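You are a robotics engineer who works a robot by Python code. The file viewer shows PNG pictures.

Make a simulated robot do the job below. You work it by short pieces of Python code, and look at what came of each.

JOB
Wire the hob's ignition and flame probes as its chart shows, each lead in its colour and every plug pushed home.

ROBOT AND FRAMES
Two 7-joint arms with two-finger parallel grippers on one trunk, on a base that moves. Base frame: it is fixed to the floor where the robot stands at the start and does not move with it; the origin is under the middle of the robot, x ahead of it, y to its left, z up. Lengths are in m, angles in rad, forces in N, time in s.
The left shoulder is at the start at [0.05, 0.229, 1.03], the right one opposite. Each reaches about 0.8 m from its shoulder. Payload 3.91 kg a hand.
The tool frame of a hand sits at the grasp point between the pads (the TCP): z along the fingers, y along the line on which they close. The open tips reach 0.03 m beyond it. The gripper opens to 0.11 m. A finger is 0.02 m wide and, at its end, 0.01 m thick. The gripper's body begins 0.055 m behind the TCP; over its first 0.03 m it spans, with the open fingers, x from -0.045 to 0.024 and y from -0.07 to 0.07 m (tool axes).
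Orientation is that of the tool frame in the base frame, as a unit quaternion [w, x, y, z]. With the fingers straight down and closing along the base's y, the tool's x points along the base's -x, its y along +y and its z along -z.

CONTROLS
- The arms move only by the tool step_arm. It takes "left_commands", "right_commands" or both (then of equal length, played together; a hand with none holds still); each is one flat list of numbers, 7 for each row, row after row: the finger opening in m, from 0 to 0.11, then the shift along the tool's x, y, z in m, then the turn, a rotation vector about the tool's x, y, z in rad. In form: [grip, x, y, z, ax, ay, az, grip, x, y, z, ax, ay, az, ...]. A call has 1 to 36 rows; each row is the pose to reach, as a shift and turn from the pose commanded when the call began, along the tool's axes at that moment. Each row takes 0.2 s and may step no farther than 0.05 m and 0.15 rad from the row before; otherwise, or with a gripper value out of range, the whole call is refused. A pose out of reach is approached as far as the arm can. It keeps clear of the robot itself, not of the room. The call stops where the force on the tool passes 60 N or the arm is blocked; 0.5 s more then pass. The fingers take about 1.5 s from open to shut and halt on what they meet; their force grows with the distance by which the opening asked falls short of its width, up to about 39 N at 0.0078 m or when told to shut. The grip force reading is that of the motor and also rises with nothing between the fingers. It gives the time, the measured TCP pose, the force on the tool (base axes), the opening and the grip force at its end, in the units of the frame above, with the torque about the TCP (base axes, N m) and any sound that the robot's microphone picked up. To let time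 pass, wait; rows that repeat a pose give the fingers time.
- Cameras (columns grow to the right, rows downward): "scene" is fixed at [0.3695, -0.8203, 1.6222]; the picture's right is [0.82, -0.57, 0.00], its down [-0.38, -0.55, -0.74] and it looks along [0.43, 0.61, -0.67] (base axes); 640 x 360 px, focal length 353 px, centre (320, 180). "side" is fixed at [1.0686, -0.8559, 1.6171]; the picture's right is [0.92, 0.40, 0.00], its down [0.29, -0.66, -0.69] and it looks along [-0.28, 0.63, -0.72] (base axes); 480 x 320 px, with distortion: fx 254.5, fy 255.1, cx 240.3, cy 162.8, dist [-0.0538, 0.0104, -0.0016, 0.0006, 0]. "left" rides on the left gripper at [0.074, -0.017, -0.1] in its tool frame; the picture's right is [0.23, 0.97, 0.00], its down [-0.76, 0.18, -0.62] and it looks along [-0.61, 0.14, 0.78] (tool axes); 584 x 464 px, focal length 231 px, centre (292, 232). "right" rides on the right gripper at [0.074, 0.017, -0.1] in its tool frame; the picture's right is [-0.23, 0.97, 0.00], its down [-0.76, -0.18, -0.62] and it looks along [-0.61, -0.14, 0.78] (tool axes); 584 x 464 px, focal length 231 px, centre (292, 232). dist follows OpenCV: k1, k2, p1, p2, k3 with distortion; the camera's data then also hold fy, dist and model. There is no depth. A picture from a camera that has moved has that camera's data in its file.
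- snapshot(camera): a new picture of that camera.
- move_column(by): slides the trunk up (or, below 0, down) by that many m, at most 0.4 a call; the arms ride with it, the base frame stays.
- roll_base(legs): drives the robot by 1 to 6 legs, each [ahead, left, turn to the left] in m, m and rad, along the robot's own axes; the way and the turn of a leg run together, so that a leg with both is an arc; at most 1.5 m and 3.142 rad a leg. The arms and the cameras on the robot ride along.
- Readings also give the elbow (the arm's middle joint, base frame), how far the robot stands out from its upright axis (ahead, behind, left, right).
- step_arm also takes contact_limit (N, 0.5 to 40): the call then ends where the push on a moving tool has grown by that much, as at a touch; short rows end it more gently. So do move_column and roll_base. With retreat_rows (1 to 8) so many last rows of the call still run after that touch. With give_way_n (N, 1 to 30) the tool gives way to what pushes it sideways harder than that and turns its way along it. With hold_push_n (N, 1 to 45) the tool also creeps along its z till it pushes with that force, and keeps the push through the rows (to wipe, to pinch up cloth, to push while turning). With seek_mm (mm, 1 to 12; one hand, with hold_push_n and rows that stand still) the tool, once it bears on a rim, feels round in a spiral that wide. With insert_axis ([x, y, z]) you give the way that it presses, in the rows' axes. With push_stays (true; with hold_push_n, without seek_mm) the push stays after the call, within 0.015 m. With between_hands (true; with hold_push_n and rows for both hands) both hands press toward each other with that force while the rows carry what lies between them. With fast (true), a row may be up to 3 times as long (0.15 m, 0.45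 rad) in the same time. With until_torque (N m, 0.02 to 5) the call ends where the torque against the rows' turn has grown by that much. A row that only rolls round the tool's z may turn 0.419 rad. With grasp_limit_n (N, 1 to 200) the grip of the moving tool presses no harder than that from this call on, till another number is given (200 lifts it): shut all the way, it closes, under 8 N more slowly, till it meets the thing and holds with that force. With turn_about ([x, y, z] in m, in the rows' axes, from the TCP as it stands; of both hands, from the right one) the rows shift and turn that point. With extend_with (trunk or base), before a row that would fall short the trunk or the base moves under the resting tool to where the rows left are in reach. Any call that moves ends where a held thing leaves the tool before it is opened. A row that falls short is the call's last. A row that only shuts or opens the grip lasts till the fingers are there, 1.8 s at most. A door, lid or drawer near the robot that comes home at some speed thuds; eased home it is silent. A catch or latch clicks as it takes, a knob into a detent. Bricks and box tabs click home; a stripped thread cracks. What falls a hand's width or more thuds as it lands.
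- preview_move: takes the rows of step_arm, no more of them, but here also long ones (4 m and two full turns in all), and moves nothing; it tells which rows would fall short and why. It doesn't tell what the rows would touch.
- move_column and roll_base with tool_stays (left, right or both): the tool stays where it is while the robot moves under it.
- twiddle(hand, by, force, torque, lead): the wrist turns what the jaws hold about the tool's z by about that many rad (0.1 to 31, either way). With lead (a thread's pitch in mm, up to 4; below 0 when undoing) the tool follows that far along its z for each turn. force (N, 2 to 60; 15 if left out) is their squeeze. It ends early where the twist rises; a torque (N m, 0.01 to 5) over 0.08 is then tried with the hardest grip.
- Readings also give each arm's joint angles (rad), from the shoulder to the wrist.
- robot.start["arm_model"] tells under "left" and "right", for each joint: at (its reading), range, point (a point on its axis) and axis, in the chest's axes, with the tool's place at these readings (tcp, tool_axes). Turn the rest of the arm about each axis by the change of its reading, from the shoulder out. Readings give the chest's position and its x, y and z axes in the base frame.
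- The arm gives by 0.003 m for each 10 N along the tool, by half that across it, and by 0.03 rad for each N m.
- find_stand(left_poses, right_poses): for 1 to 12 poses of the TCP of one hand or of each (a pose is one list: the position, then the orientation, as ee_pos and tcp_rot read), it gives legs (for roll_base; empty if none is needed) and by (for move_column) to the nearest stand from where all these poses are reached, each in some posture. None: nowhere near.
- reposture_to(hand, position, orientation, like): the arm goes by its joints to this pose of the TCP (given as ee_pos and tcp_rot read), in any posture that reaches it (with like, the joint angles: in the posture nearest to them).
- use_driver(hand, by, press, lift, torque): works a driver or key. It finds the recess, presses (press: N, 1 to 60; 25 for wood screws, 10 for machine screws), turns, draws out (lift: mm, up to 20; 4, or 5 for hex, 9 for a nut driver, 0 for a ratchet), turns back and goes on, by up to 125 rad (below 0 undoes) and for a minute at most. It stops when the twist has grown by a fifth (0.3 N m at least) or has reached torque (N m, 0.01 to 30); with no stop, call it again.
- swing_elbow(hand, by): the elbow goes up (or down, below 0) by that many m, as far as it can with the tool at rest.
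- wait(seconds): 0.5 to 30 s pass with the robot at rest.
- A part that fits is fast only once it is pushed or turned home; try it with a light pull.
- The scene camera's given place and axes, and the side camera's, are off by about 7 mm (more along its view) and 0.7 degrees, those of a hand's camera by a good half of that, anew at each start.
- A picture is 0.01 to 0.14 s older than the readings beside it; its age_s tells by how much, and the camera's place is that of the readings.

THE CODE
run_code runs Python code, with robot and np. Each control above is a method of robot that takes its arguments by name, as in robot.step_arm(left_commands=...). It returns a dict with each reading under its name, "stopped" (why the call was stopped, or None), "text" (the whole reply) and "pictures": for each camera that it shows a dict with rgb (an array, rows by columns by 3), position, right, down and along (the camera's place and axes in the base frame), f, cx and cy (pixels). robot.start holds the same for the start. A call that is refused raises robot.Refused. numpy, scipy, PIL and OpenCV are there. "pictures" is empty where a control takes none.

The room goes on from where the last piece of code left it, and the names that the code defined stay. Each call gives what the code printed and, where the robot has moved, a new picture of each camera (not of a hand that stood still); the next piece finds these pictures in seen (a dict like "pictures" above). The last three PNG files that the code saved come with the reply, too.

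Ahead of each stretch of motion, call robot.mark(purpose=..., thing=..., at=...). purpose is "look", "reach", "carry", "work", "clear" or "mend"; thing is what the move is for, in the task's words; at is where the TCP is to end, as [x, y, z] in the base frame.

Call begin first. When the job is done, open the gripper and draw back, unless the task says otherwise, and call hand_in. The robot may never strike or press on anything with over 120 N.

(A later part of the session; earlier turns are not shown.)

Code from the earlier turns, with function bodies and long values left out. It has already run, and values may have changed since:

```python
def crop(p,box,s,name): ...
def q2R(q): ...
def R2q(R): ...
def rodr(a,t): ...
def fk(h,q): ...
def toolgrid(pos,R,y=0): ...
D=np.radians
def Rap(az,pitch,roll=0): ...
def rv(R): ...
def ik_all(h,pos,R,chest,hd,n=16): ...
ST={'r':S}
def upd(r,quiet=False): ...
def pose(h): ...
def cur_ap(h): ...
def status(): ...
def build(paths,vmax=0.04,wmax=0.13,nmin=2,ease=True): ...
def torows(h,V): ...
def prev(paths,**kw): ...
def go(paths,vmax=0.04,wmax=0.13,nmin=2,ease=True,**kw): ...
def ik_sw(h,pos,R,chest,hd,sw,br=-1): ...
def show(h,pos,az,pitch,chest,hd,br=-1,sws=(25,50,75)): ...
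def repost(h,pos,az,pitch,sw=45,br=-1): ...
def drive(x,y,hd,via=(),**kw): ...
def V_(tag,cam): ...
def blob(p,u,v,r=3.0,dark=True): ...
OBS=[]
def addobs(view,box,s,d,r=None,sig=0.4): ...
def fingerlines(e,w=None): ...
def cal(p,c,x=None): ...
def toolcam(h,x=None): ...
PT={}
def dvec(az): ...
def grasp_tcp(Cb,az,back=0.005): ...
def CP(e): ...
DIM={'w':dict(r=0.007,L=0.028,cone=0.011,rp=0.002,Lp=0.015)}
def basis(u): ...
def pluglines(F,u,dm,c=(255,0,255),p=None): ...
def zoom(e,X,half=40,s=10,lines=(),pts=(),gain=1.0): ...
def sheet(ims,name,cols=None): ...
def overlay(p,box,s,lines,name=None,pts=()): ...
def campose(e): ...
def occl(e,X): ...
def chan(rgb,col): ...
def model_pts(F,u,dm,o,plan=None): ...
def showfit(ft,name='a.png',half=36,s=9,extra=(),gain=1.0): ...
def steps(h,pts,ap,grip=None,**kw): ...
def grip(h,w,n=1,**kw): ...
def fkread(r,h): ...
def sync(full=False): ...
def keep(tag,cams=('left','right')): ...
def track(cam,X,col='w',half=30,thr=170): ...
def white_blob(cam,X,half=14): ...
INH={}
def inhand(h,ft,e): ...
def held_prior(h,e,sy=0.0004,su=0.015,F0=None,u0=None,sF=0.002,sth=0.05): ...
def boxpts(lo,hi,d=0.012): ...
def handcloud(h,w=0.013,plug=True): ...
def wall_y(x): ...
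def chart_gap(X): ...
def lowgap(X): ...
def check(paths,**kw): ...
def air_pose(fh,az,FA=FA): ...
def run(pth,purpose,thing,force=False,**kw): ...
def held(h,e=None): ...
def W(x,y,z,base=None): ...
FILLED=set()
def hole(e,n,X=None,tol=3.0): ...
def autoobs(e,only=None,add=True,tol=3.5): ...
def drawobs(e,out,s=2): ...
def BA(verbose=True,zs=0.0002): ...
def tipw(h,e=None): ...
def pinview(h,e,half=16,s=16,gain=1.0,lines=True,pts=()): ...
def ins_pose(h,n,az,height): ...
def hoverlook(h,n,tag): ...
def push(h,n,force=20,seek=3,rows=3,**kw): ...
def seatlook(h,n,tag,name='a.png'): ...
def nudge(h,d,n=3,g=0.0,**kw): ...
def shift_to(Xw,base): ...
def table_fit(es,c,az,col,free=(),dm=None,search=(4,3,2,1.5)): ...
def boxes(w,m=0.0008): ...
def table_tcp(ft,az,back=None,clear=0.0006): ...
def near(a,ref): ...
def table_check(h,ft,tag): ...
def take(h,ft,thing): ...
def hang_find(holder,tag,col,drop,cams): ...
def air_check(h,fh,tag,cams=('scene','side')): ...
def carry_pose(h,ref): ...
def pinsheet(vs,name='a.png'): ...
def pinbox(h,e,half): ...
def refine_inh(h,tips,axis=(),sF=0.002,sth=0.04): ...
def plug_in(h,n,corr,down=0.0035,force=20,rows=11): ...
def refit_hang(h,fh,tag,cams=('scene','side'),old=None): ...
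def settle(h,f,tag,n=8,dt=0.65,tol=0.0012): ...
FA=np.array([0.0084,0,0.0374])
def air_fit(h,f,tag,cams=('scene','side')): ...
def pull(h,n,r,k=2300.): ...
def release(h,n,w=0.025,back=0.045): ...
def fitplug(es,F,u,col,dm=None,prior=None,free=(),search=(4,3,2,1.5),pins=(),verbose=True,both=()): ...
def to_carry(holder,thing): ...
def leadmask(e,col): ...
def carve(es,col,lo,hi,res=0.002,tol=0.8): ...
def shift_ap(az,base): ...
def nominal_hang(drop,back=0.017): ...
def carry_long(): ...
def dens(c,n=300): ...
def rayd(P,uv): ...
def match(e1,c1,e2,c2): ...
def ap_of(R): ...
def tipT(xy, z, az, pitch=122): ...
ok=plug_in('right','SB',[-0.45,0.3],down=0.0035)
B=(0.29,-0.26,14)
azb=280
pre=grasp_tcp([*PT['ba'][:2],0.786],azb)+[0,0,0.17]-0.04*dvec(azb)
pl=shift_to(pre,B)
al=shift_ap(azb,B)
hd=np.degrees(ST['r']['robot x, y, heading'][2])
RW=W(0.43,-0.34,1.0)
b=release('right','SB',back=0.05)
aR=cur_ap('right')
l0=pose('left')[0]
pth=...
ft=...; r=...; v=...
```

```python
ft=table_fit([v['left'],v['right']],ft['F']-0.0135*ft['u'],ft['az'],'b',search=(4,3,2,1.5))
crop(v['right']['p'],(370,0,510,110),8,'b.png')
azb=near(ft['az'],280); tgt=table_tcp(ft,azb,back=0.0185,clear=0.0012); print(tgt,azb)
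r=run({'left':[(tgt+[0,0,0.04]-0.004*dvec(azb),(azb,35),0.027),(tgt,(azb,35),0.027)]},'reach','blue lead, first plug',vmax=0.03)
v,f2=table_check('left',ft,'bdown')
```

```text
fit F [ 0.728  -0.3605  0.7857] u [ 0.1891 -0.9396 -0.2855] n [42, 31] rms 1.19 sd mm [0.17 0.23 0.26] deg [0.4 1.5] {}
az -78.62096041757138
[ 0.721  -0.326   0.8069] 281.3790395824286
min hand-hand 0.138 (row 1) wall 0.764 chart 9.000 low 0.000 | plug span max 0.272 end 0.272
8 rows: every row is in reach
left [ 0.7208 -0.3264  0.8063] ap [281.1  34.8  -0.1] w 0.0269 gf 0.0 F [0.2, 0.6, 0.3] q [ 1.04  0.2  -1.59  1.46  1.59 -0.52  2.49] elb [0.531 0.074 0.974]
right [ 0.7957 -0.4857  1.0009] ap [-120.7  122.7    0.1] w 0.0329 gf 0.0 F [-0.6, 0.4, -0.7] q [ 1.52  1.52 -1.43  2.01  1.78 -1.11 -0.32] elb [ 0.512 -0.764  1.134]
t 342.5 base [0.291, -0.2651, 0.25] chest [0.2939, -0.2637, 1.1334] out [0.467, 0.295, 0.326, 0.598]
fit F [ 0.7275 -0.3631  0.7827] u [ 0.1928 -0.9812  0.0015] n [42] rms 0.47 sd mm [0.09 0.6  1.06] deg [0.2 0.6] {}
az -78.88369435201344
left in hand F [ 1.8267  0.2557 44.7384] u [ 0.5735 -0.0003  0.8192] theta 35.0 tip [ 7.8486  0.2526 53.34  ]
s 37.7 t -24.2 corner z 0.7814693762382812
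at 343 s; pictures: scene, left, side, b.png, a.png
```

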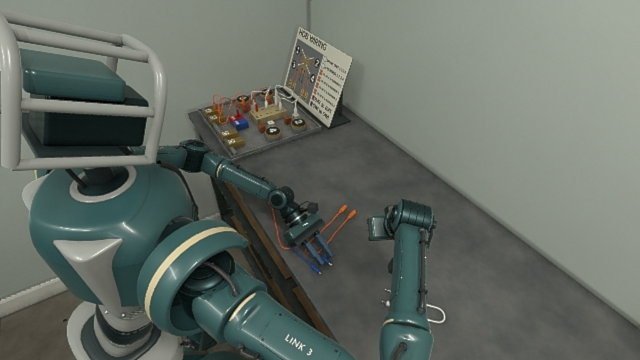

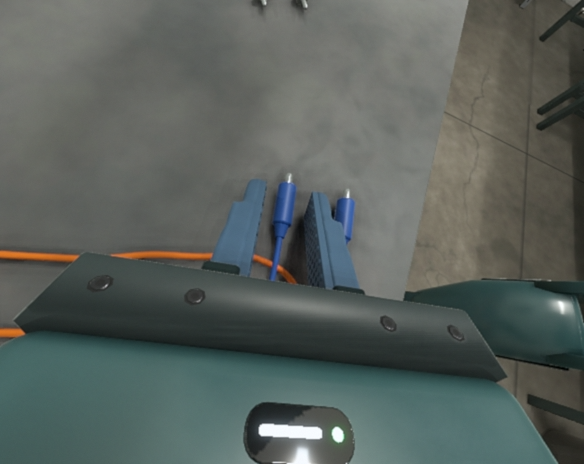

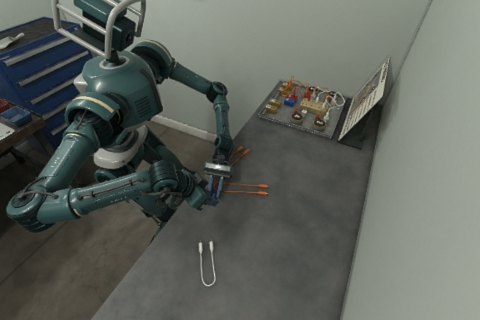

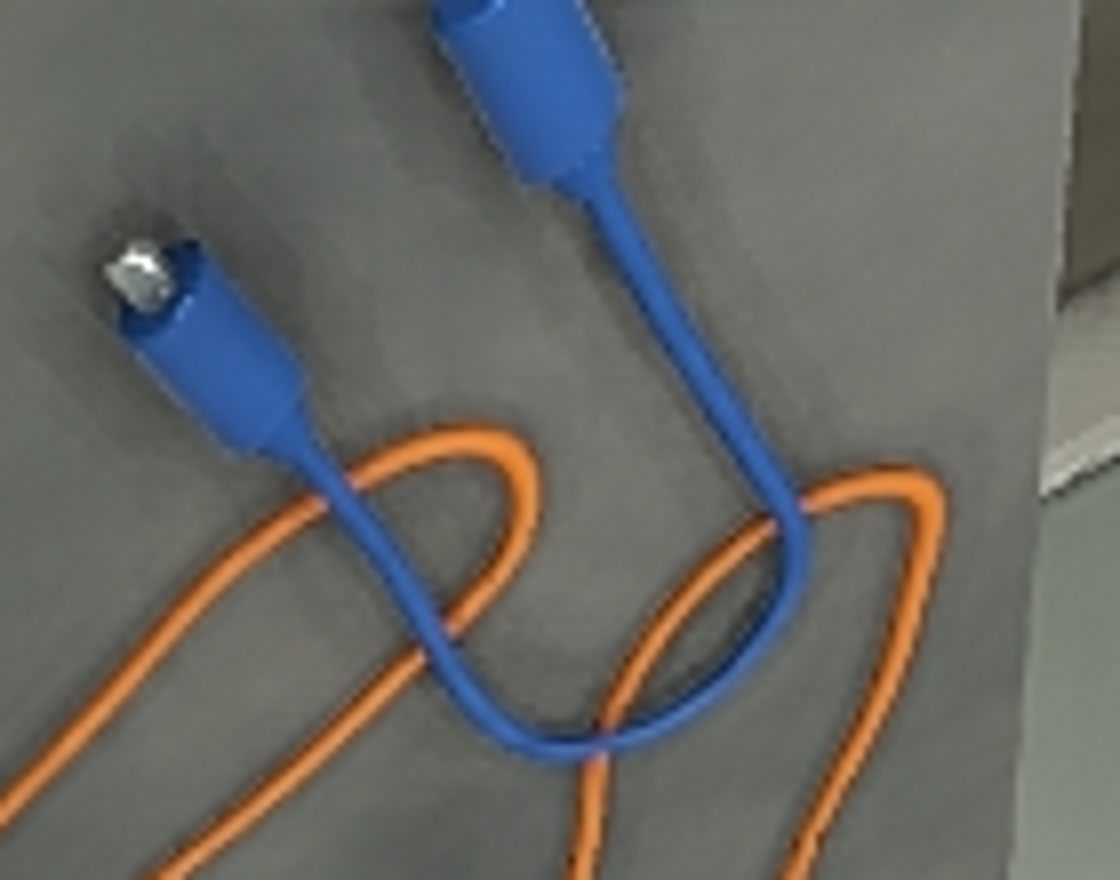

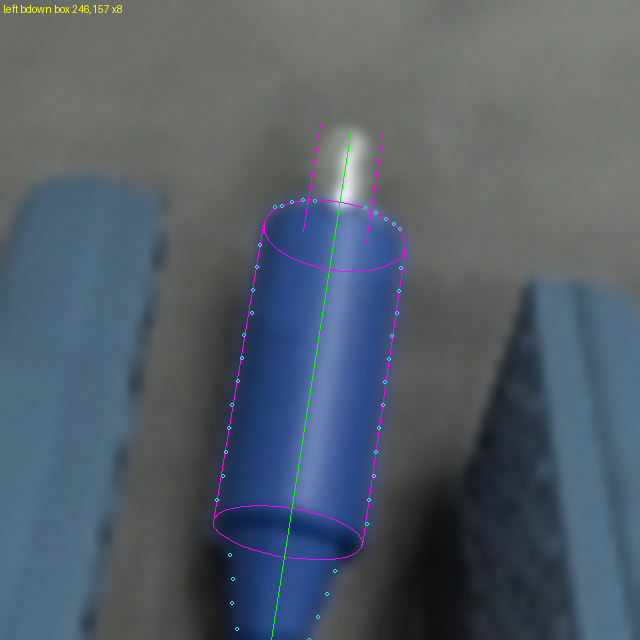

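```python
f3=table_fit([v['left']],f2['F']-0.0135*f2['u'],f2['az'],'b',free=('r','c0','c1')); inhand('left',f3,v['left'])
take('left',f3,'blue lead, first plug')
p0=pose('left')[0]; H=W(0.465,-0.156,1.18); print(H)
r=run({'left':[(p0+[0,0.003,0.06],(azb,36),0),(p0+0.45*(H-p0)*[1,1,0]+[0,0,0.22],(azb,41),0),(H,(281,45),0)]},'carry','blue lead, lifted so that its other plug hangs',vmax=0.03)
upd(robot.wait(seconds=3)); sync()
v,fh=hang_find('left','bhang','b',0.247,('right','scene','side'))
```

```text
fit F [ 0.7274 -0.3611  0.7864] u [ 0.1915 -0.9815  0.0002] n [42] rms 0.15 sd mm [0.09 0.24 0.4 ] deg [0.3 0.6] {'r': np.float64(0.00592), 'c0': np.float64(0.00487), 'c1': np.float64(0.00189)}
az -78.9570469442665
left in hand F [ 3.7103 -0.0742 41.0278] u [0.5725 0.001  0.8199] theta 34.9 tip [ 9.7212 -0.0638 49.637 ]
grip 0.0106 39.4 [0.5, -0.1, 0.4] INH (array([0.0037, 0.    , 0.041 ]), array([0.5725, 0.    , 0.8199]))
[ 0.7801 -0.3012  1.18  ]
min hand-hand 0.093 (row 7) wall 0.794 chart 9.000 low 0.010 | plug span max 0.265 end 0.237
15 rows: every row is in reach
left [ 0.7803 -0.3015  1.1801] ap [281.3  44.9   0.5] w 0.0106 gf 38.9 F [0.2, -0.5, 0.6] q [ 1.77  0.06 -1.24  1.23  1.95 -1.23  2.74] elb [0.578 0.048 1.198]
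right [ 0.7958 -0.4858  1.0008] ap [-120.7  122.7    0.1] w 0.0329 gf 0.0 F [-0.1, -0.7, 1.1] q [ 1.52  1.51 -1.42  2.01  1.78 -1.12 -0.32] elb [ 0.509 -0.766  1.132]
t 346.8 base [0.291, -0.2651, 0.25] chest [0.2944, -0.264, 1.1303] out [0.523, 0.295, 0.299, 0.598]
coarse [ 0.7587 -0.2556  0.9372] rel [-0.012 -0.003  0.004] 163.86098861694336
fit F [ 0.7585 -0.2612  0.9249] u [-0.0583 -0.1216 -0.9909] n [42, 42, 42] rms 0.30 sd mm [0.18 0.55 0.21] deg [1.8 0.6] {}
at 350 s; pictures: scene, left, side, a.png
```

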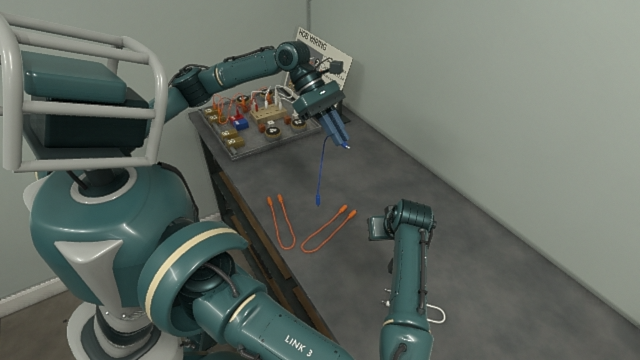

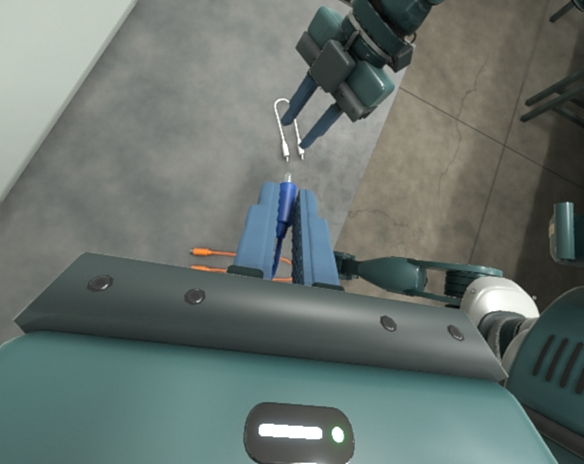

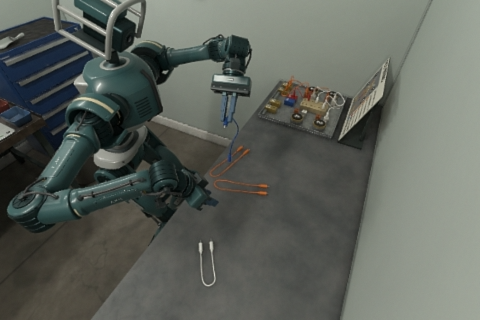

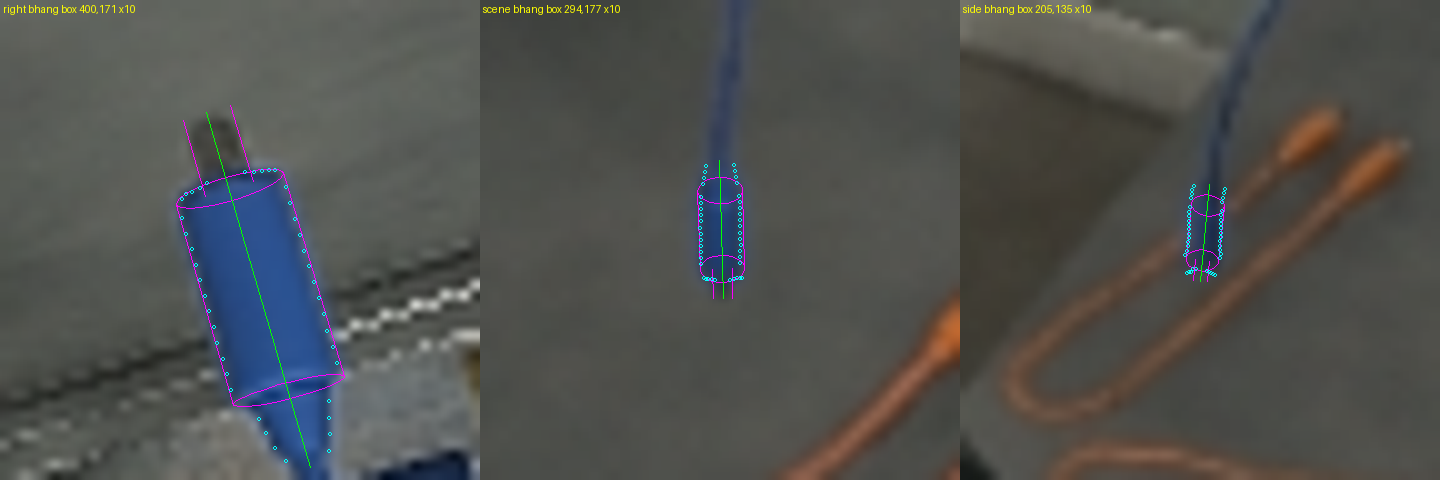

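```python
v,fh=settle('right',fh,'bhang2',n=6); eh=v['right']
for azr in (-145,-135,-125):
    tg,pt=air_pose(fh,azr,FA); print(azr,tg,pt)
    pth={'right':[(tg+0.06*dvec(azr)+[0,0,0.004],(azr,pt),0.033),(tg,(azr,pt),0.033)]}
    check(pth); show('right',tg+0.06*dvec(azr),azr,pt,ST['r']['chest position'],14.3,sws=(75,))
```

```text
350.6 [ 0.7585 -0.2611  0.9248] [-0.0594 -0.1248 -0.9904] step 0.1
-145 [ 0.7502 -0.2669  0.9618] 118.07995356638642
min hand-hand 0.029 (row 9) wall 0.794 chart 9.000 low 0.149 | plug span max 0.231 end 0.205
right [ 0.701  -0.3014  0.9618] -145 118.07995356638642 L=0.258 sw 75 err 0.000 [ 1.19  0.88 -1.17  2.4   1.05 -1.58  1.04] [ 0.65 -0.64  1.06]
-135 [ 0.7516 -0.268   0.9619] 117.5096692894808
min hand-hand 0.020 (row 8) wall 0.794 chart 9.000 low 0.150 | plug span max 0.231 end 0.205
right [ 0.7092 -0.3105  0.9619] -135 117.5096692894808 L=0.268 sw 75 err 0.000 [ 1.15  0.96 -1.11  2.37  1.14 -1.48  0.78] [ 0.63 -0.66  1.06]
-125 [ 0.753  -0.269   0.9619] 117.1653935857682
min hand-hand 0.011 (row 8) wall 0.794 chart 9.000 low 0.150 | plug span max 0.231 end 0.206
right [ 0.7186 -0.3181  0.9619] -125 117.1653935857682 L=0.282 sw 75 err 0.000 [ 1.12  1.01 -1.06  2.31  1.24 -1.4   0.51] [ 0.62 -0.68  1.06]
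at 351 s; pictures: scene, side, a.png
```

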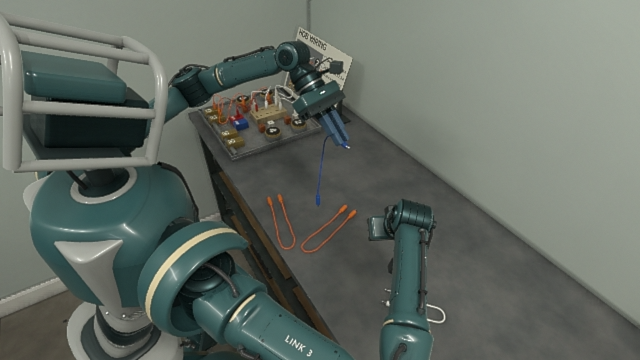

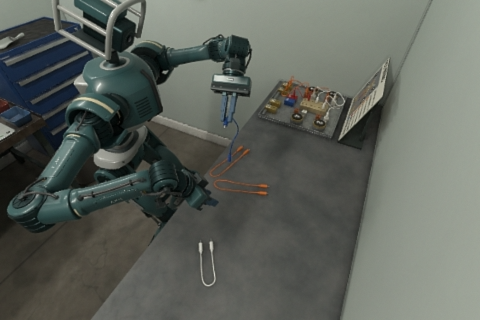

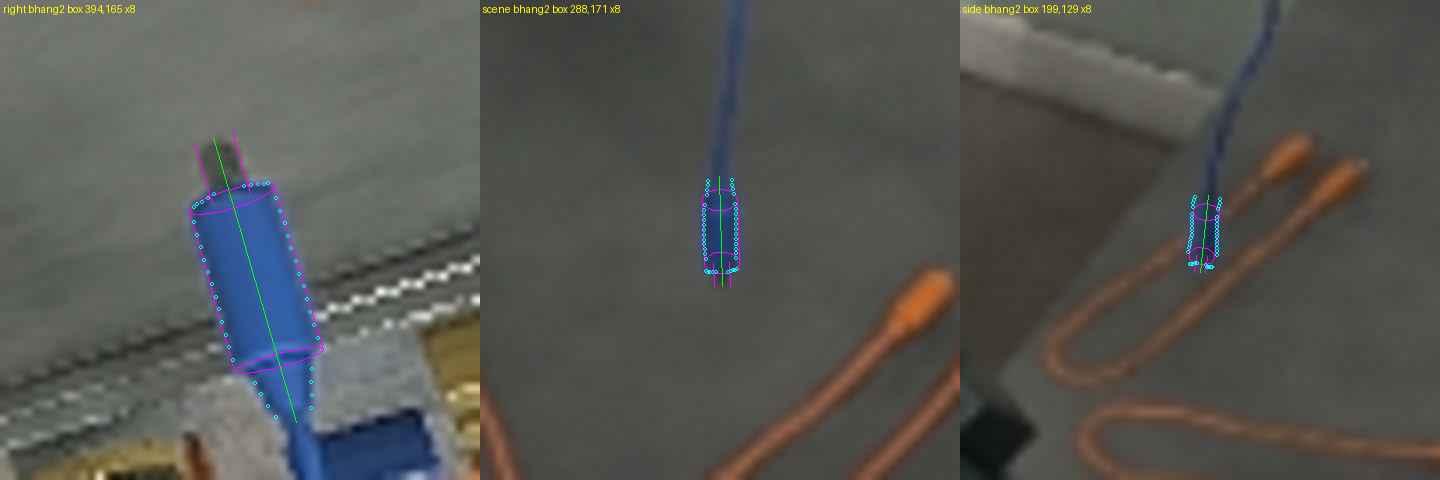

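```python
azr=-146; pt=121.5
GA=FA-0.018*np.array([np.sin(D(35)),0,np.cos(D(35))])
tg=fh['F']-0.018*fh['u']-Rap(azr,pt)@GA; print(tg)
r0=pose('right')[0]
pth={'right':[(tg+0.05*dvec(azr)+[0.004,-0.006,0.003],(azr+1,pt),0.033),(tg+0.025*dvec(azr),(azr,pt),0.033),(tg,(azr,pt),0.033)]}
o=check(pth,vmax=0.03)
if o[:,0].min()>0.032:
    r=run(pth,'reach','blue lead, hanging plug',vmax=0.03)
    v=keep('bair',('left','right','scene','side'))
    g=fitplug([v['right'],eh,V_('bhang','scene'),V_('bhang','side')],fh['F'],fh['u'],'b',free=('r','c0','c1'),search=(6,4,3,2),prior=lambda F,u:u[:2]/0.15); inhand('right',g,v['right']); print('moved',(g['F']-fh['F'])*1000)
    sheet(showfit(g,None,42,7)[:2]+[zoom(v[c],g['F']-0.008*g['u'],21,14,pluglines(g['F'],g['u'],g['dm'],p=CP(v[c]))) for c in ('scene','side')],'a.png',2)
```

```text
[ 0.7484 -0.2664  0.9609]
min hand-hand 0.042 (row 10) wall 0.794 chart 9.000 low 0.149 | plug span max 0.232 end 0.205
min hand-hand 0.042 (row 10) wall 0.794 chart 9.000 low 0.149 | plug span max 0.232 end 0.205
11 rows: every row is in reach
left [ 0.7799 -0.3017  1.1804] ap [281.3  44.9   0.5] w 0.0106 gf 38.5 F [0.5, 0.3, -1.2] q [ 1.77  0.07 -1.24  1.23  1.95 -1.23  2.74] elb [0.581 0.047 1.2  ]
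right [ 0.7478 -0.2662  0.959 ] ap [-145.8  121.4   -0.1] w 0.0329 gf 0.0 F [0.2, 0.3, -1.2] q [ 1.48  0.81 -1.5   2.22  1.04 -1.34  1.1 ] elb [ 0.668 -0.622  1.113]
t 353.2 base [0.291, -0.2651, 0.25] chest [0.2935, -0.2644, 1.1313] out [0.522, 0.295, 0.299, 0.501]
fit F [ 0.7584 -0.2603  0.923 ] u [-0.062  -0.1026 -0.9928] n [42, 42, 42, 42] rms 0.37 sd mm [0.15 0.13 0.13] deg [0.4 0.4] {'r': np.float64(0.00586), 'c0': np.float64(0.00453), 'c1': np.float64(0.00255)}
right in hand F [ 8.8966 -0.9489 38.0901] u [ 0.6106 -0.0518  0.7902] theta 37.7 tip [15.3082 -1.4931 46.3874]
moved [-0.1132  0.7783 -1.7693]
at 353 s; pictures: scene, right, side, a.png
```

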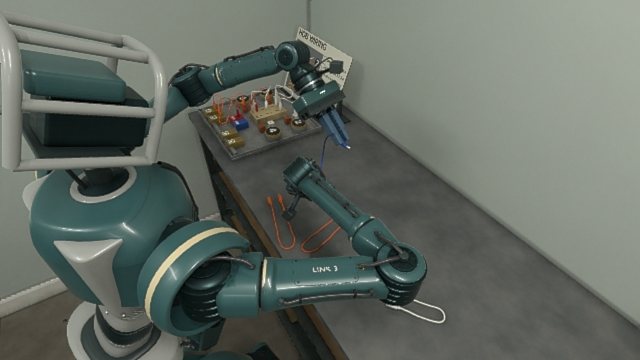

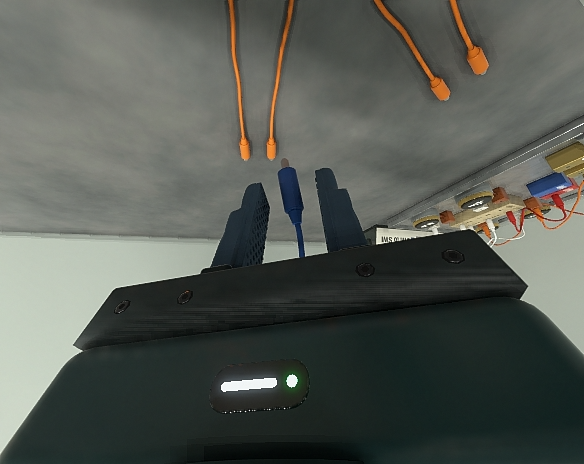

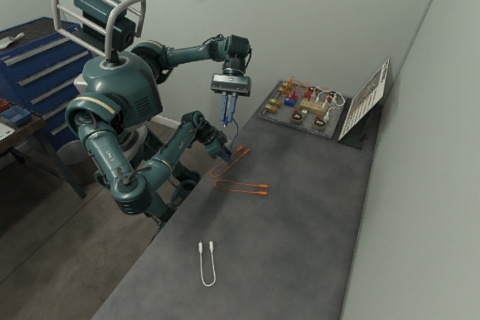

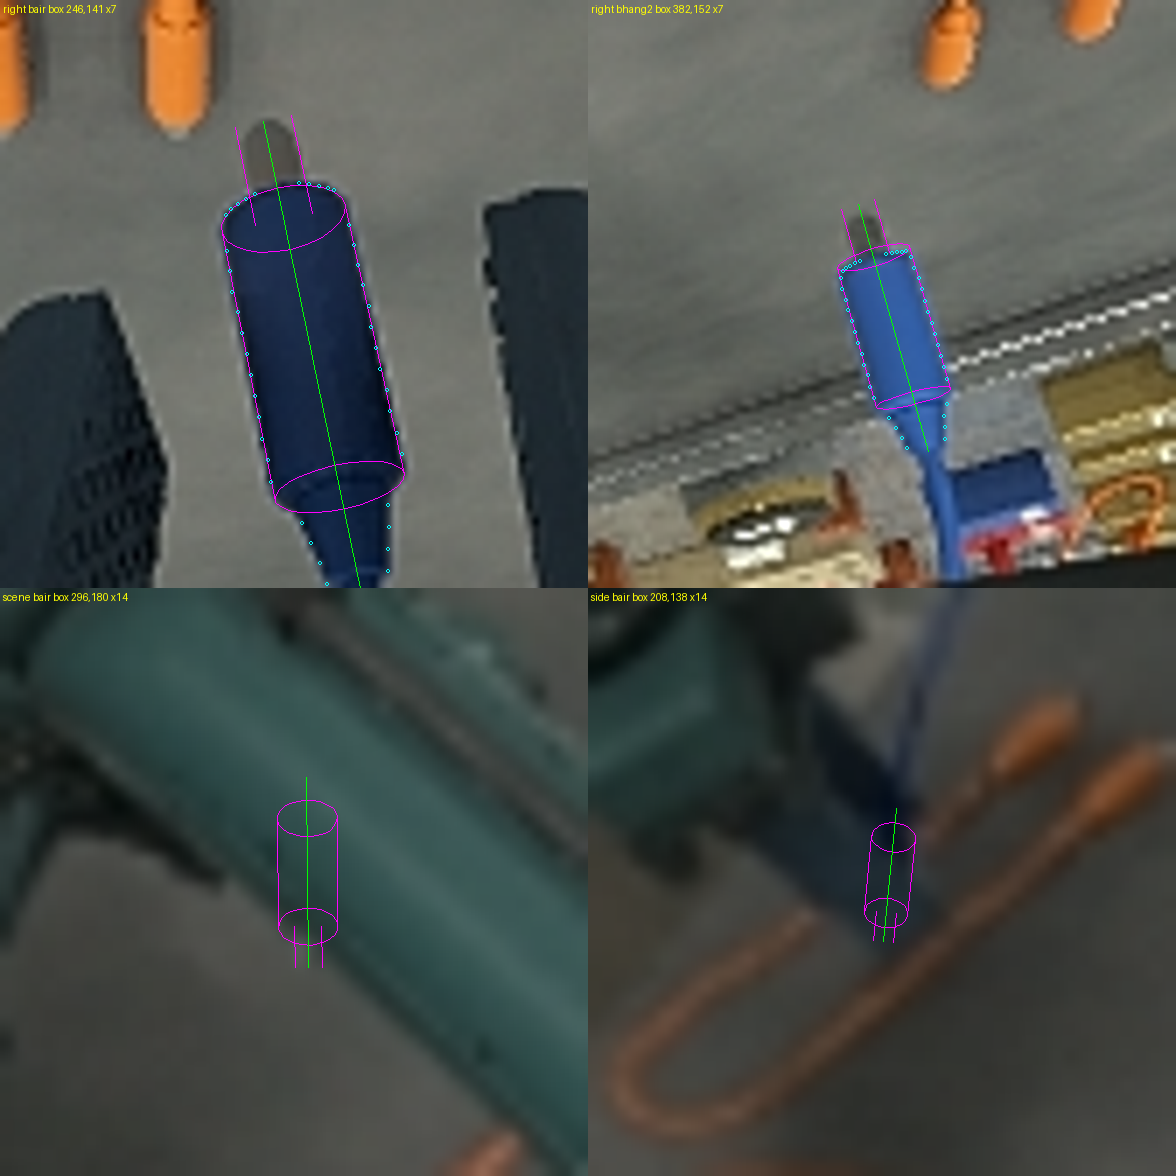

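```python
gg=dict(g); gg['dm']=DIM['b']
take('right',gg,'blue lead, hanging plug')
hd=np.degrees(ST['r']['robot x, y, heading'][2]); pl,pr=pose('left')[0],pose('right')[0]
CL=W(0.571,0.141,0.995); CR=W(0.567,-0.033,1.02)
ptR=90+np.degrees(np.arctan2(INH['right'][1][0],INH['right'][1][2]))
pth={'left':[(W(0.51,-0.085,1.165),(244+hd,60),0),(W(0.565,0.035,1.095),(212+hd,92),0),(CL,(180+hd,125),0)],
     'right':[(W(0.455,-0.12,0.965),(-156+hd,122),0),(W(0.50,-0.095,0.985),(-146+hd,125),0),(CR,(-132+hd,ptR),0)]}
o=check(pth); print(np.round(o[:,[0,4]].T,3)); prev(pth)
```

```text
grip 0.0107 38.5 [-0.1, -0.9, 0.7] INH (array([0.0089, 0.    , 0.0381]), array([0.6115, 0.    , 0.7913]))
min hand-hand 0.045 (row 0) wall 0.616 chart 9.000 low 0.130 | plug span max 0.204 end 0.162
[[0.045 0.05  0.058 0.067 0.073 0.078 0.081 0.084 0.093 0.09  0.08  0.068 0.065 0.065 0.076 0.076 0.083 0.087]
 [0.204 0.2   0.195 0.192 0.19  0.188 0.185 0.182 0.179 0.176 0.174 0.171 0.168 0.164 0.162 0.16  0.161 0.162]]
18 rows: every row is in reach
at 354 s; pictures: scene, right, side
```

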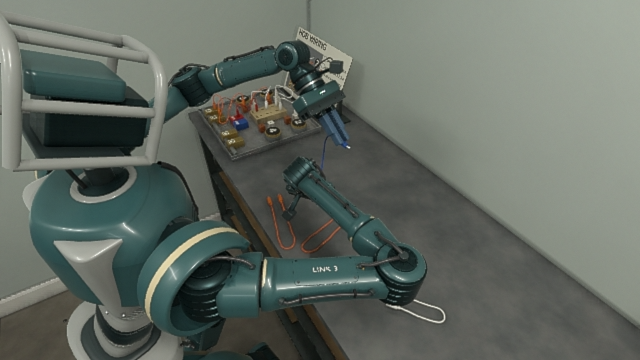

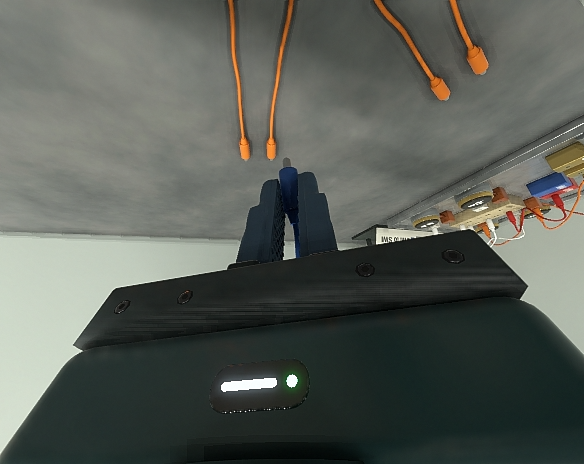

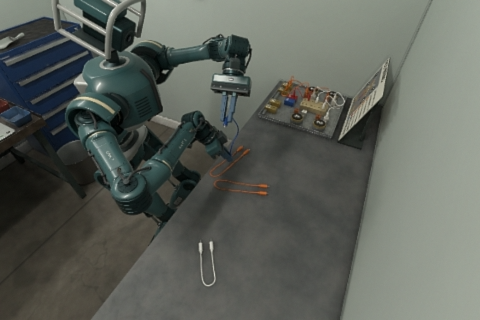

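```python
r=run(pth,'carry','blue lead to the SWI sockets')
VC=keep('bcarry',('left','right'))
B=(0.355,0.06,20)
if r is not None and not r['stopped']:
    robot.mark(purpose='carry',thing='blue lead to the SWI sockets',at=list(map(float,W(0.571,0.141,0.995,B))))
    r=drive(*B); print(r['stopped']); sync(); status()
    v=keep('bboard',('left','right','scene','side'))
    for c in ('left','right'): autoobs(v[c],add=False)
    pinsheet([VC,v])
```

```text
min hand-hand 0.045 (row 0) wall 0.616 chart 9.000 low 0.130 | plug span max 0.204 end 0.162
18 rows: every row is in reach
  off target left [-0.0027 -0.0012 -0.0015] 0.007
left [0.8067 0.0116 0.9935] ap [194.4 124.6  -0.2] w 0.0105 gf 38.5 F [-0.4, -0.2, -0.1] q [ 1.72  0.65 -1.7   1.77  1.11 -1.27  1.22] elb [0.494 0.198 1.166]
right [ 0.8481 -0.1581  1.0205] ap [-118.   127.8   -0.1] w 0.0106 gf 38.7 F [0.0, 0.5, -1.1] q [ 1.54  0.53 -1.41  1.61  1.39 -1.08  0.27] elb [ 0.701 -0.541  1.129]
t 358.0 base [0.291, -0.2651, 0.25] chest [0.2935, -0.2645, 1.1312] out [0.596, 0.295, 0.463, 0.435]
drove [[0.157, 0.292, 0.099]] -> [0.3588, 0.0651, 0.349] in 3.2 s
None
left [0.8406 0.3877 0.9948] ap [200.3 124.6  -0.1] w 0.0105 gf 38.3 F [0.0, -0.9, 1.0] q [ 1.72  0.65 -1.7   1.77  1.11 -1.27  1.22] elb [0.512 0.541 1.166]
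right [0.8995 0.2242 1.0214] ap [-112.3  127.8   -0. ] w 0.0106 gf 39.3 F [-0.1, 0.4, 0.1] q [ 1.54  0.53 -1.41  1.61  1.39 -1.08  0.27] elb [ 0.79  -0.176  1.129]
t 361.2 base [0.3588, 0.0651, 0.349] chest [0.3577, 0.0598, 1.1323] out [0.596, 0.295, 0.463, 0.435]
left bboard {'E4': ([-0.9, 0.0], 105), 'T2': ([-1.1, 0.0], 58), 'T4': ([-0.8, -0.2], 85), 'S4': ([-1.0, -0.1], 60), 'SS': ([-0.8, 0.0], 86), 'SWI': ([-1.0, 0.0], 92)}
right bboard {'E4': ([0.3, 0.9], 135), 'T2': ([0.4, 0.8], 88), 'T4': ([0.2, 0.9], 102), 'S4': ([0.5, 1.0], 96), 'SS': ([0.4, 1.0], 104), 'SWI': ([0.2, 1.2], 95)}
at 361 s; pictures: scene, right, left, side, a.png
```

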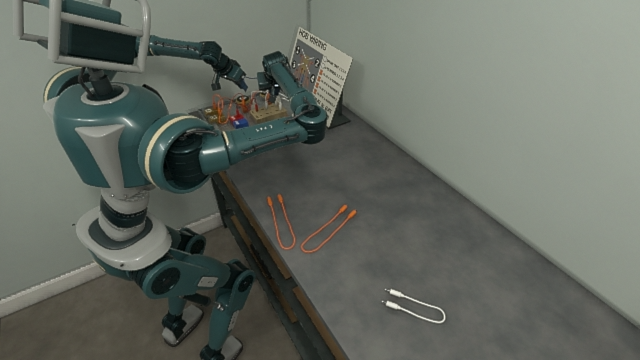

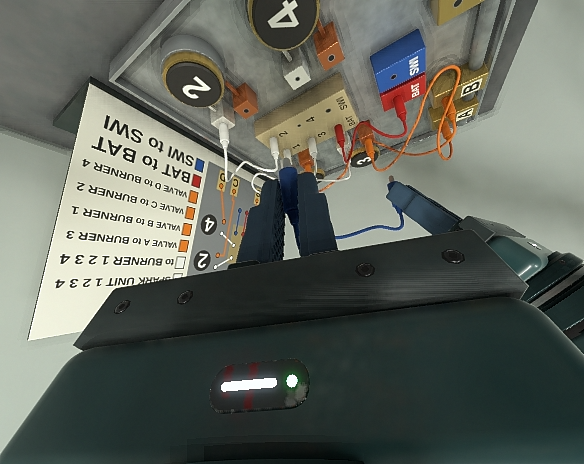

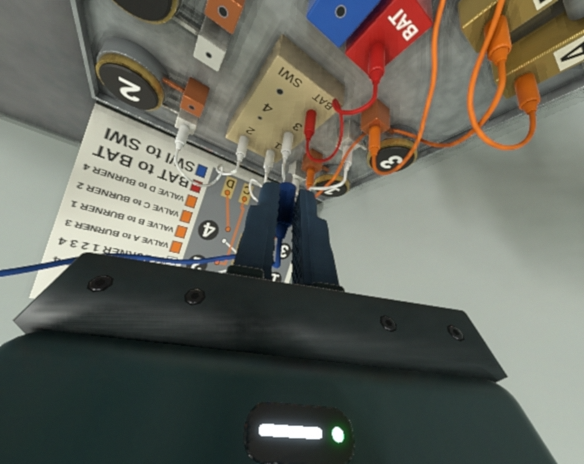

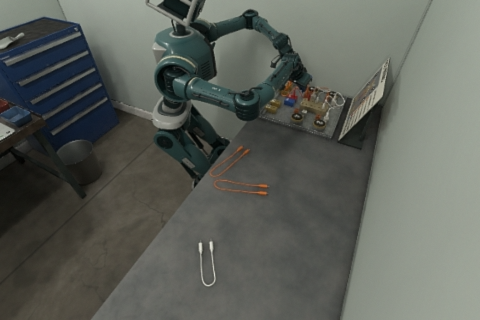

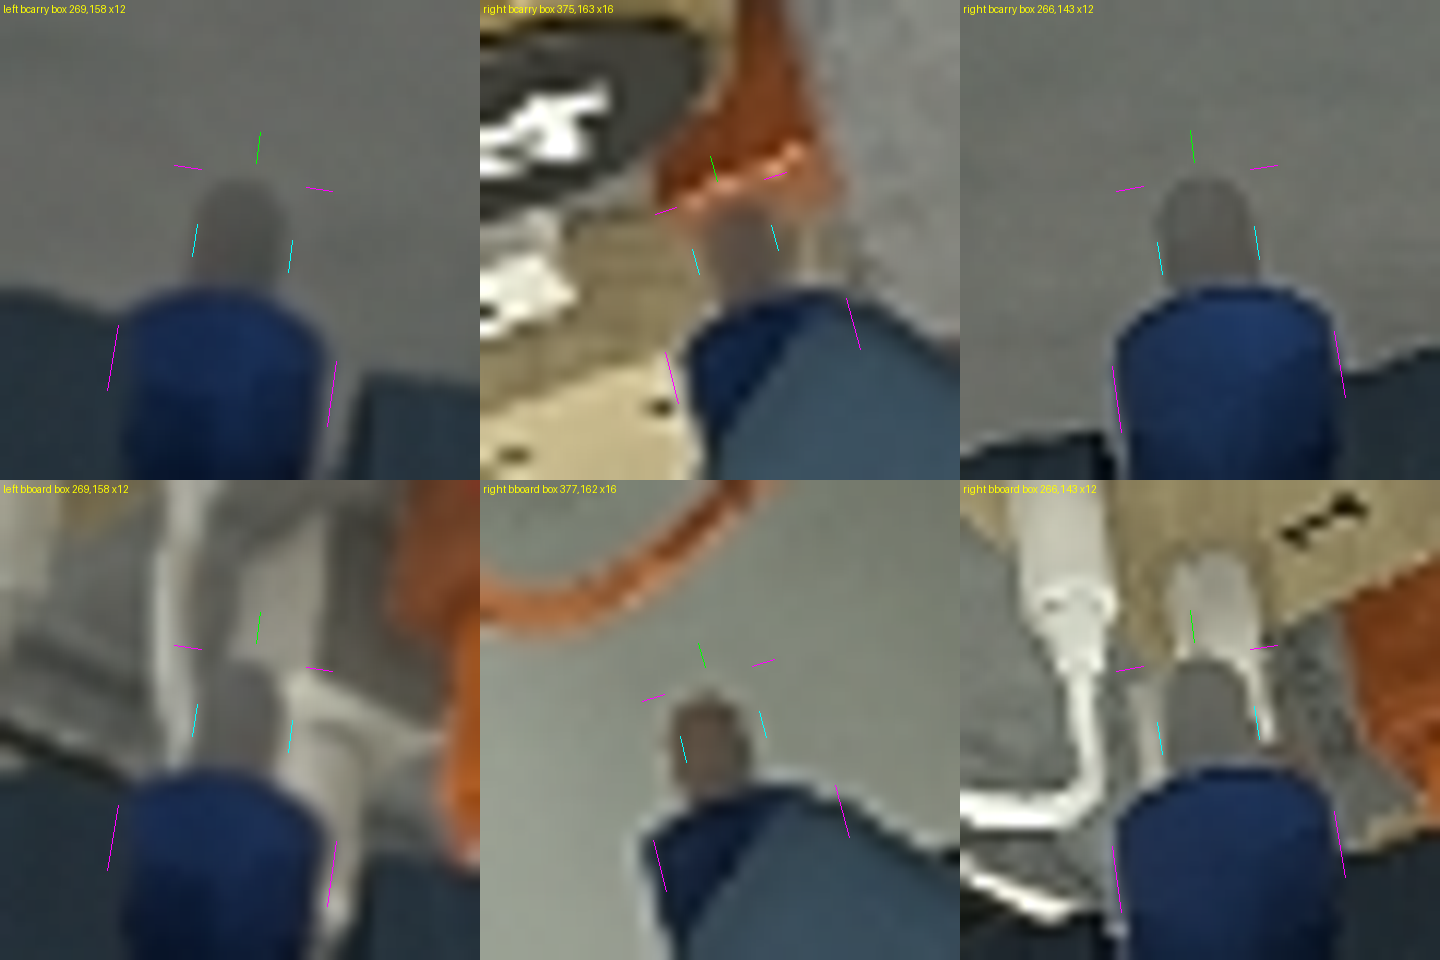

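```python
refine_inh('left',[(VC['left'],(289.6,172.75))]); refine_inh('right',[(VC['right'],(285.9,157.7))])
pL,aL=ins_pose('left','SWI',200,0.006); print(pL,aL)
l0=pose('left')[0]; r0=pose('right')[0]; RW=np.array([0.886,0.238,0.955]); aR=cur_ap('right')[:2]
pth={'left':[(pL+[0.004,-0.003,0.04],aL,0),(pL,aL,0)],'right':[(r0+0.7*(RW-r0),aR,0),(RW,aR,0)]}
r=run(pth,'carry','blue plug to the switch socket SWI',vmax=0.025)
v=hoverlook('left','SWI','SWIhover')
```

```text
left shift mm [-0.28 -0.21  0.71] deg -0.2 tip [ 9.4 -0.2 50.4] res [0.5 0.1]
right shift mm [-0.01  0.05  0.26] deg -0.0 tip [15.3  0.1 46.7] res [-0.1  0. ]
[0.8088 0.3932 0.8771] (200, np.float64(124.76882306968405))
min hand-hand 0.086 (row 0) wall 0.239 chart 0.283 low 0.003 | plug span max 0.177 end 0.177
7 rows: every row is in reach
left [0.8114 0.3935 0.8758] ap [199.7 124.6  -0.1] w 0.0105 gf 38.5 F [0.7, 0.1, -0.2] q [ 1.51  0.7  -1.82  1.85  0.83 -1.13  1.38] elb [0.497 0.554 1.116]
right [0.8866 0.238  0.9533] ap [-112.3  127.8   -0.1] w 0.0106 gf 38.9 F [1.1, 0.6, -0.9] q [ 1.44  0.51 -1.48  1.63  1.25 -0.97  0.34] elb [ 0.792 -0.164  1.094]
t 363.1 base [0.3589, 0.0653, 0.349] chest [0.3587, 0.0613, 1.1324] out [0.588, 0.295, 0.481, 0.424]
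left SWIhover {'E4': ([-1.6, -0.6], 54), 'T4': ([-1.1, -0.7], 52), 'S4': ([-2.0, -1.2], 25), 'SWI': ([-0.6, -0.9], 62), 'C': ([0.0, -0.7], 78)}
   left tip minus hole (mm) [2.17 1.1  5.  ]
right SWIhover {'E4': ([0.5, 0.2], 109), 'T2': ([0.6, 0.3], 69), 'T4': ([0.4, 0.3], 67), 'S4': ([0.4, 0.4], 63), 'SS': ([0.7, 0.6], 55), 'SWI': ([0.2, 0.6], 66), 'C': ([0.3, 0.5], 76)}
   right tip minus hole (mm) [ 1.37 -0.4   5.  ]
  model: tip minus hole [1.57 0.2  5.  ] axis [-0.002   0.0011 -1.    ]
at 363 s; pictures: scene, right, left, side, a.png
```

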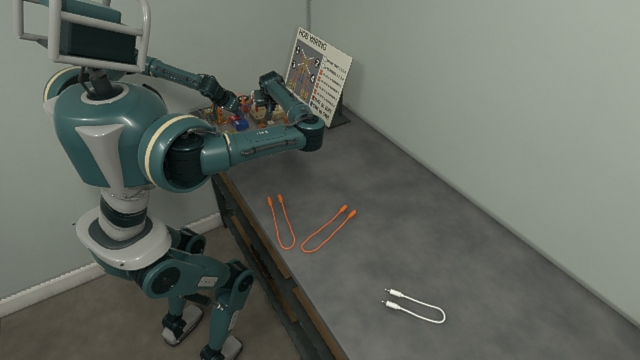

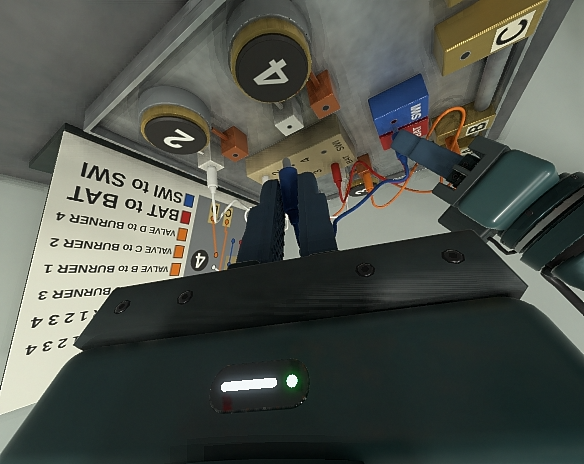

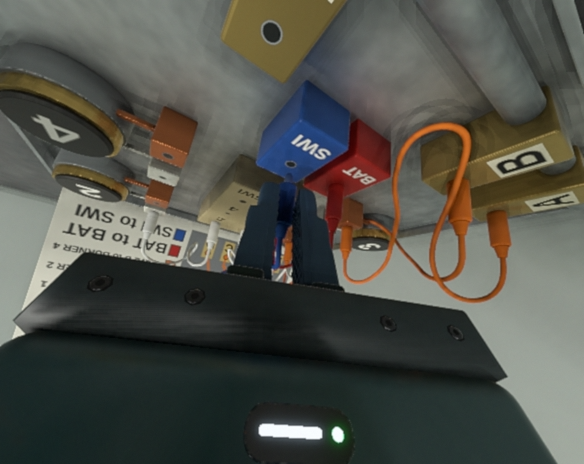

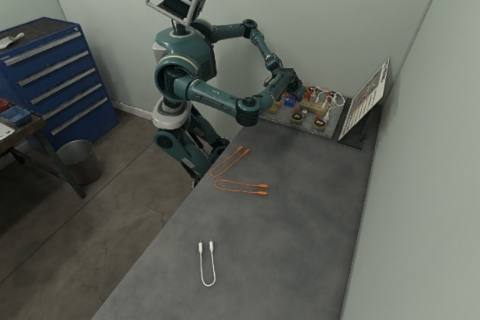

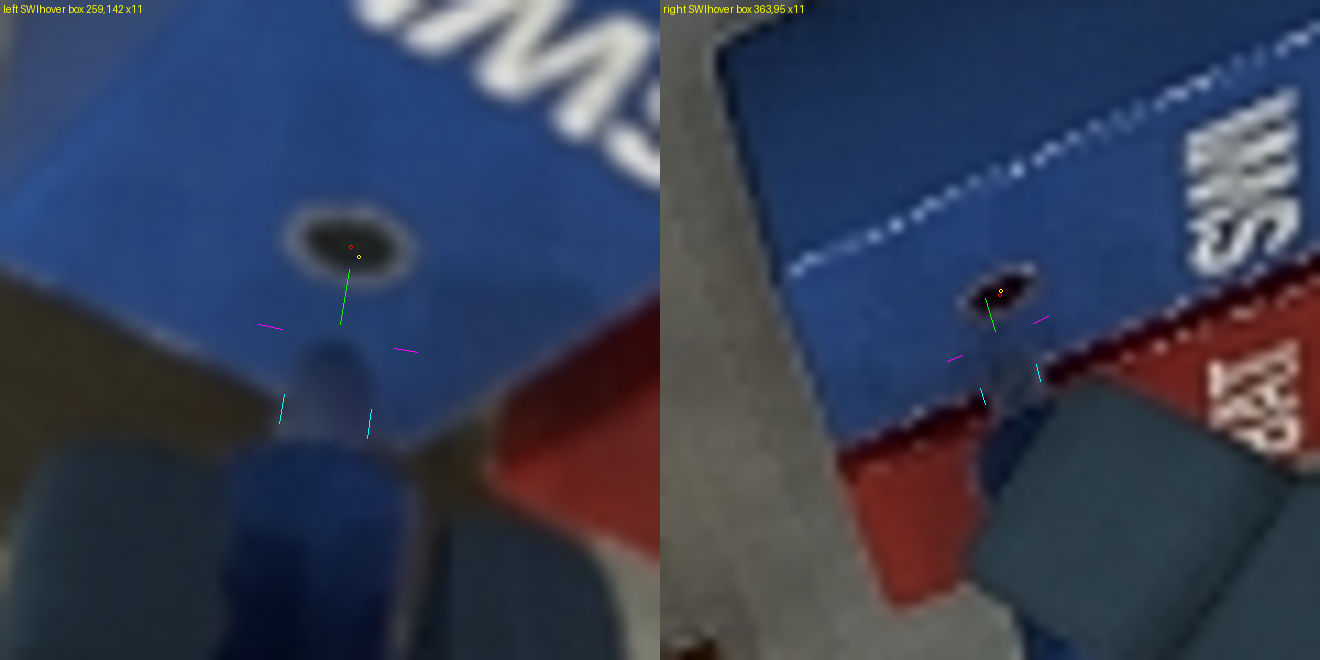

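```python
robot.mark(purpose='carry',thing='blue plug to the switch socket SWI',at=list(map(float,pose('left')[0]+[-0.0014,-0.0006,-0.002])))
l=pose('left')[1].T@np.array([-0.0014,-0.0006,-0.002]); upd(robot.step_arm(left_commands=[0,*map(float,l),0,0,0])); sync()
v=hoverlook('left','SWI','SWIhover2')
```

```text
left SWIhover2 {'E4': ([-1.8, 0.5], 49), 'T4': ([-1.2, 0.3], 50), 'S4': ([-2.2, -0.2], 21), 'SWI': ([-1.1, 0.0], 55), 'C': ([-0.3, 0.3], 74)}
   left tip minus hole (mm) [1.12 0.81 3.04]
right SWIhover2 {'E4': ([0.3, 0.2], 116), 'T2': ([0.4, 0.3], 75), 'T4': ([0.2, 0.3], 73), 'S4': ([0.2, 0.4], 68), 'SS': ([0.5, 0.5], 64), 'SWI': ([0.1, 0.7], 66), 'C': ([0.1, 0.5], 82)}
   right tip minus hole (mm) [-0.08  0.11  3.04]
  model: tip minus hole [0.02 0.81 3.04] axis [-0.002   0.0011 -1.    ]
at 364 s; pictures: scene, side, a.png
```

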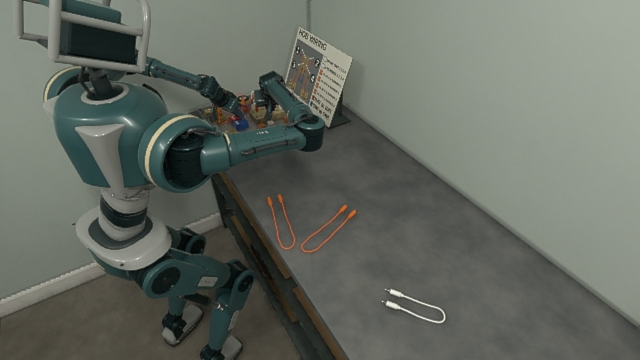

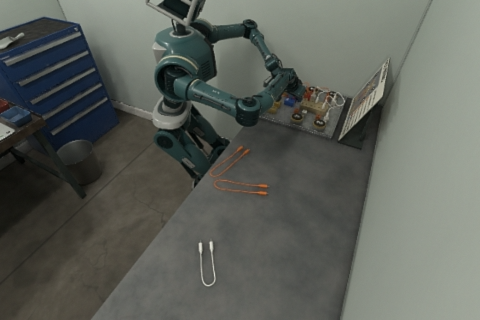

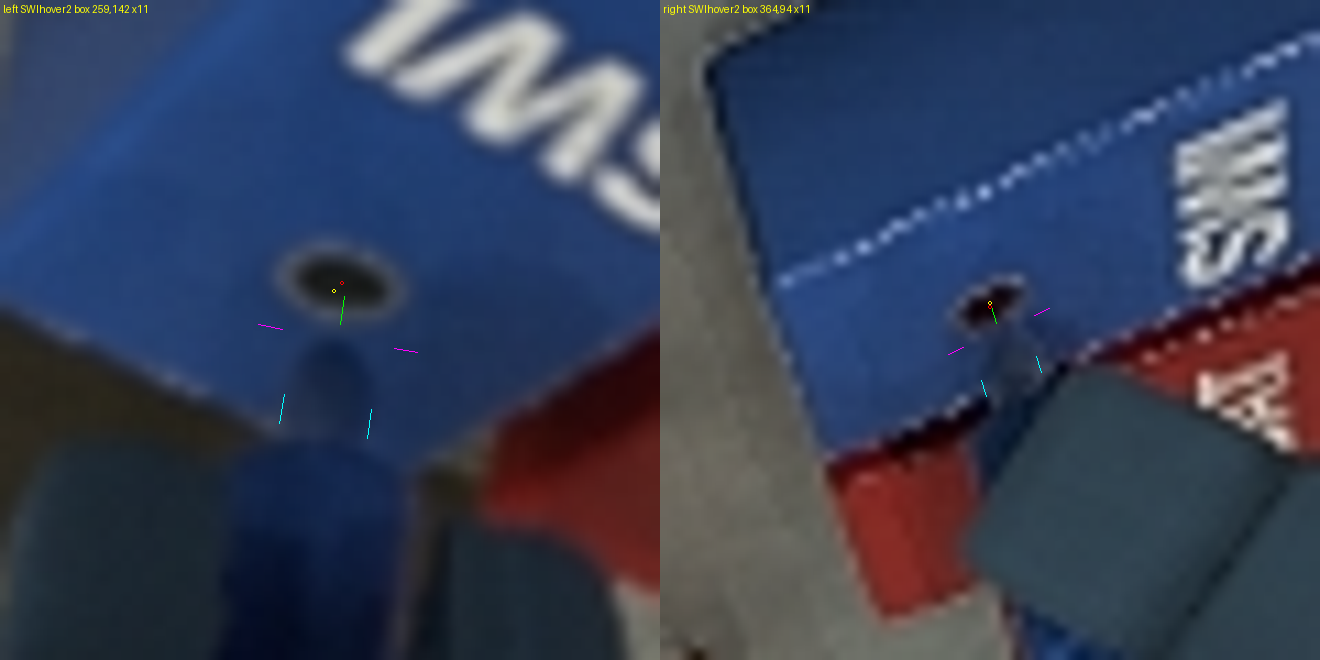

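```python
ok=plug_in('left','SWI',[0,0],down=0.0,rows=11); print(ok)
if ok: FILLED.add('SWI')
v=seatlook('left','SWI','SWIin')
```

```text
time: 366.0
left_ee_pos: [0.8085, 0.393, 0.8595]
left_contact_force: [-5.9, 0.6, 18.6]
left_mean force: [-3.6, 0.34, 12.82]
left_ft_torque: [0.19, -0.14, 0.07]
left_gripper_width: 0.0105
left_grip_force: 39.0
left joints allow a turn about the tool's z of: [4.887, -2.793]
heard: snap
stops so far: 1
face minus socket (mm) [ 0.2   0.21 -0.65]
nudge [0, 0, 0.009391304347826087] F [-1.1, -0.7, 2.8] mean None pos [0.8089, 0.3933, 0.8598] []
nudge [0, 0, 0.0025217391304347826] F [-1.0, -0.9, 0.1] mean [0.17, -0.29, 0.24] pos [0.809, 0.3934, 0.8604] []
nudge [0, 0, 0.0013478260869565217] F [1.9, -2.1, -3.0] mean [2.2, -1.55, -2.18] pos [0.809, 0.3935, 0.8605] []
pull -3.0 rise 0.001 HOLDS
True
at 368 s; pictures: scene, left, side, a.png
```

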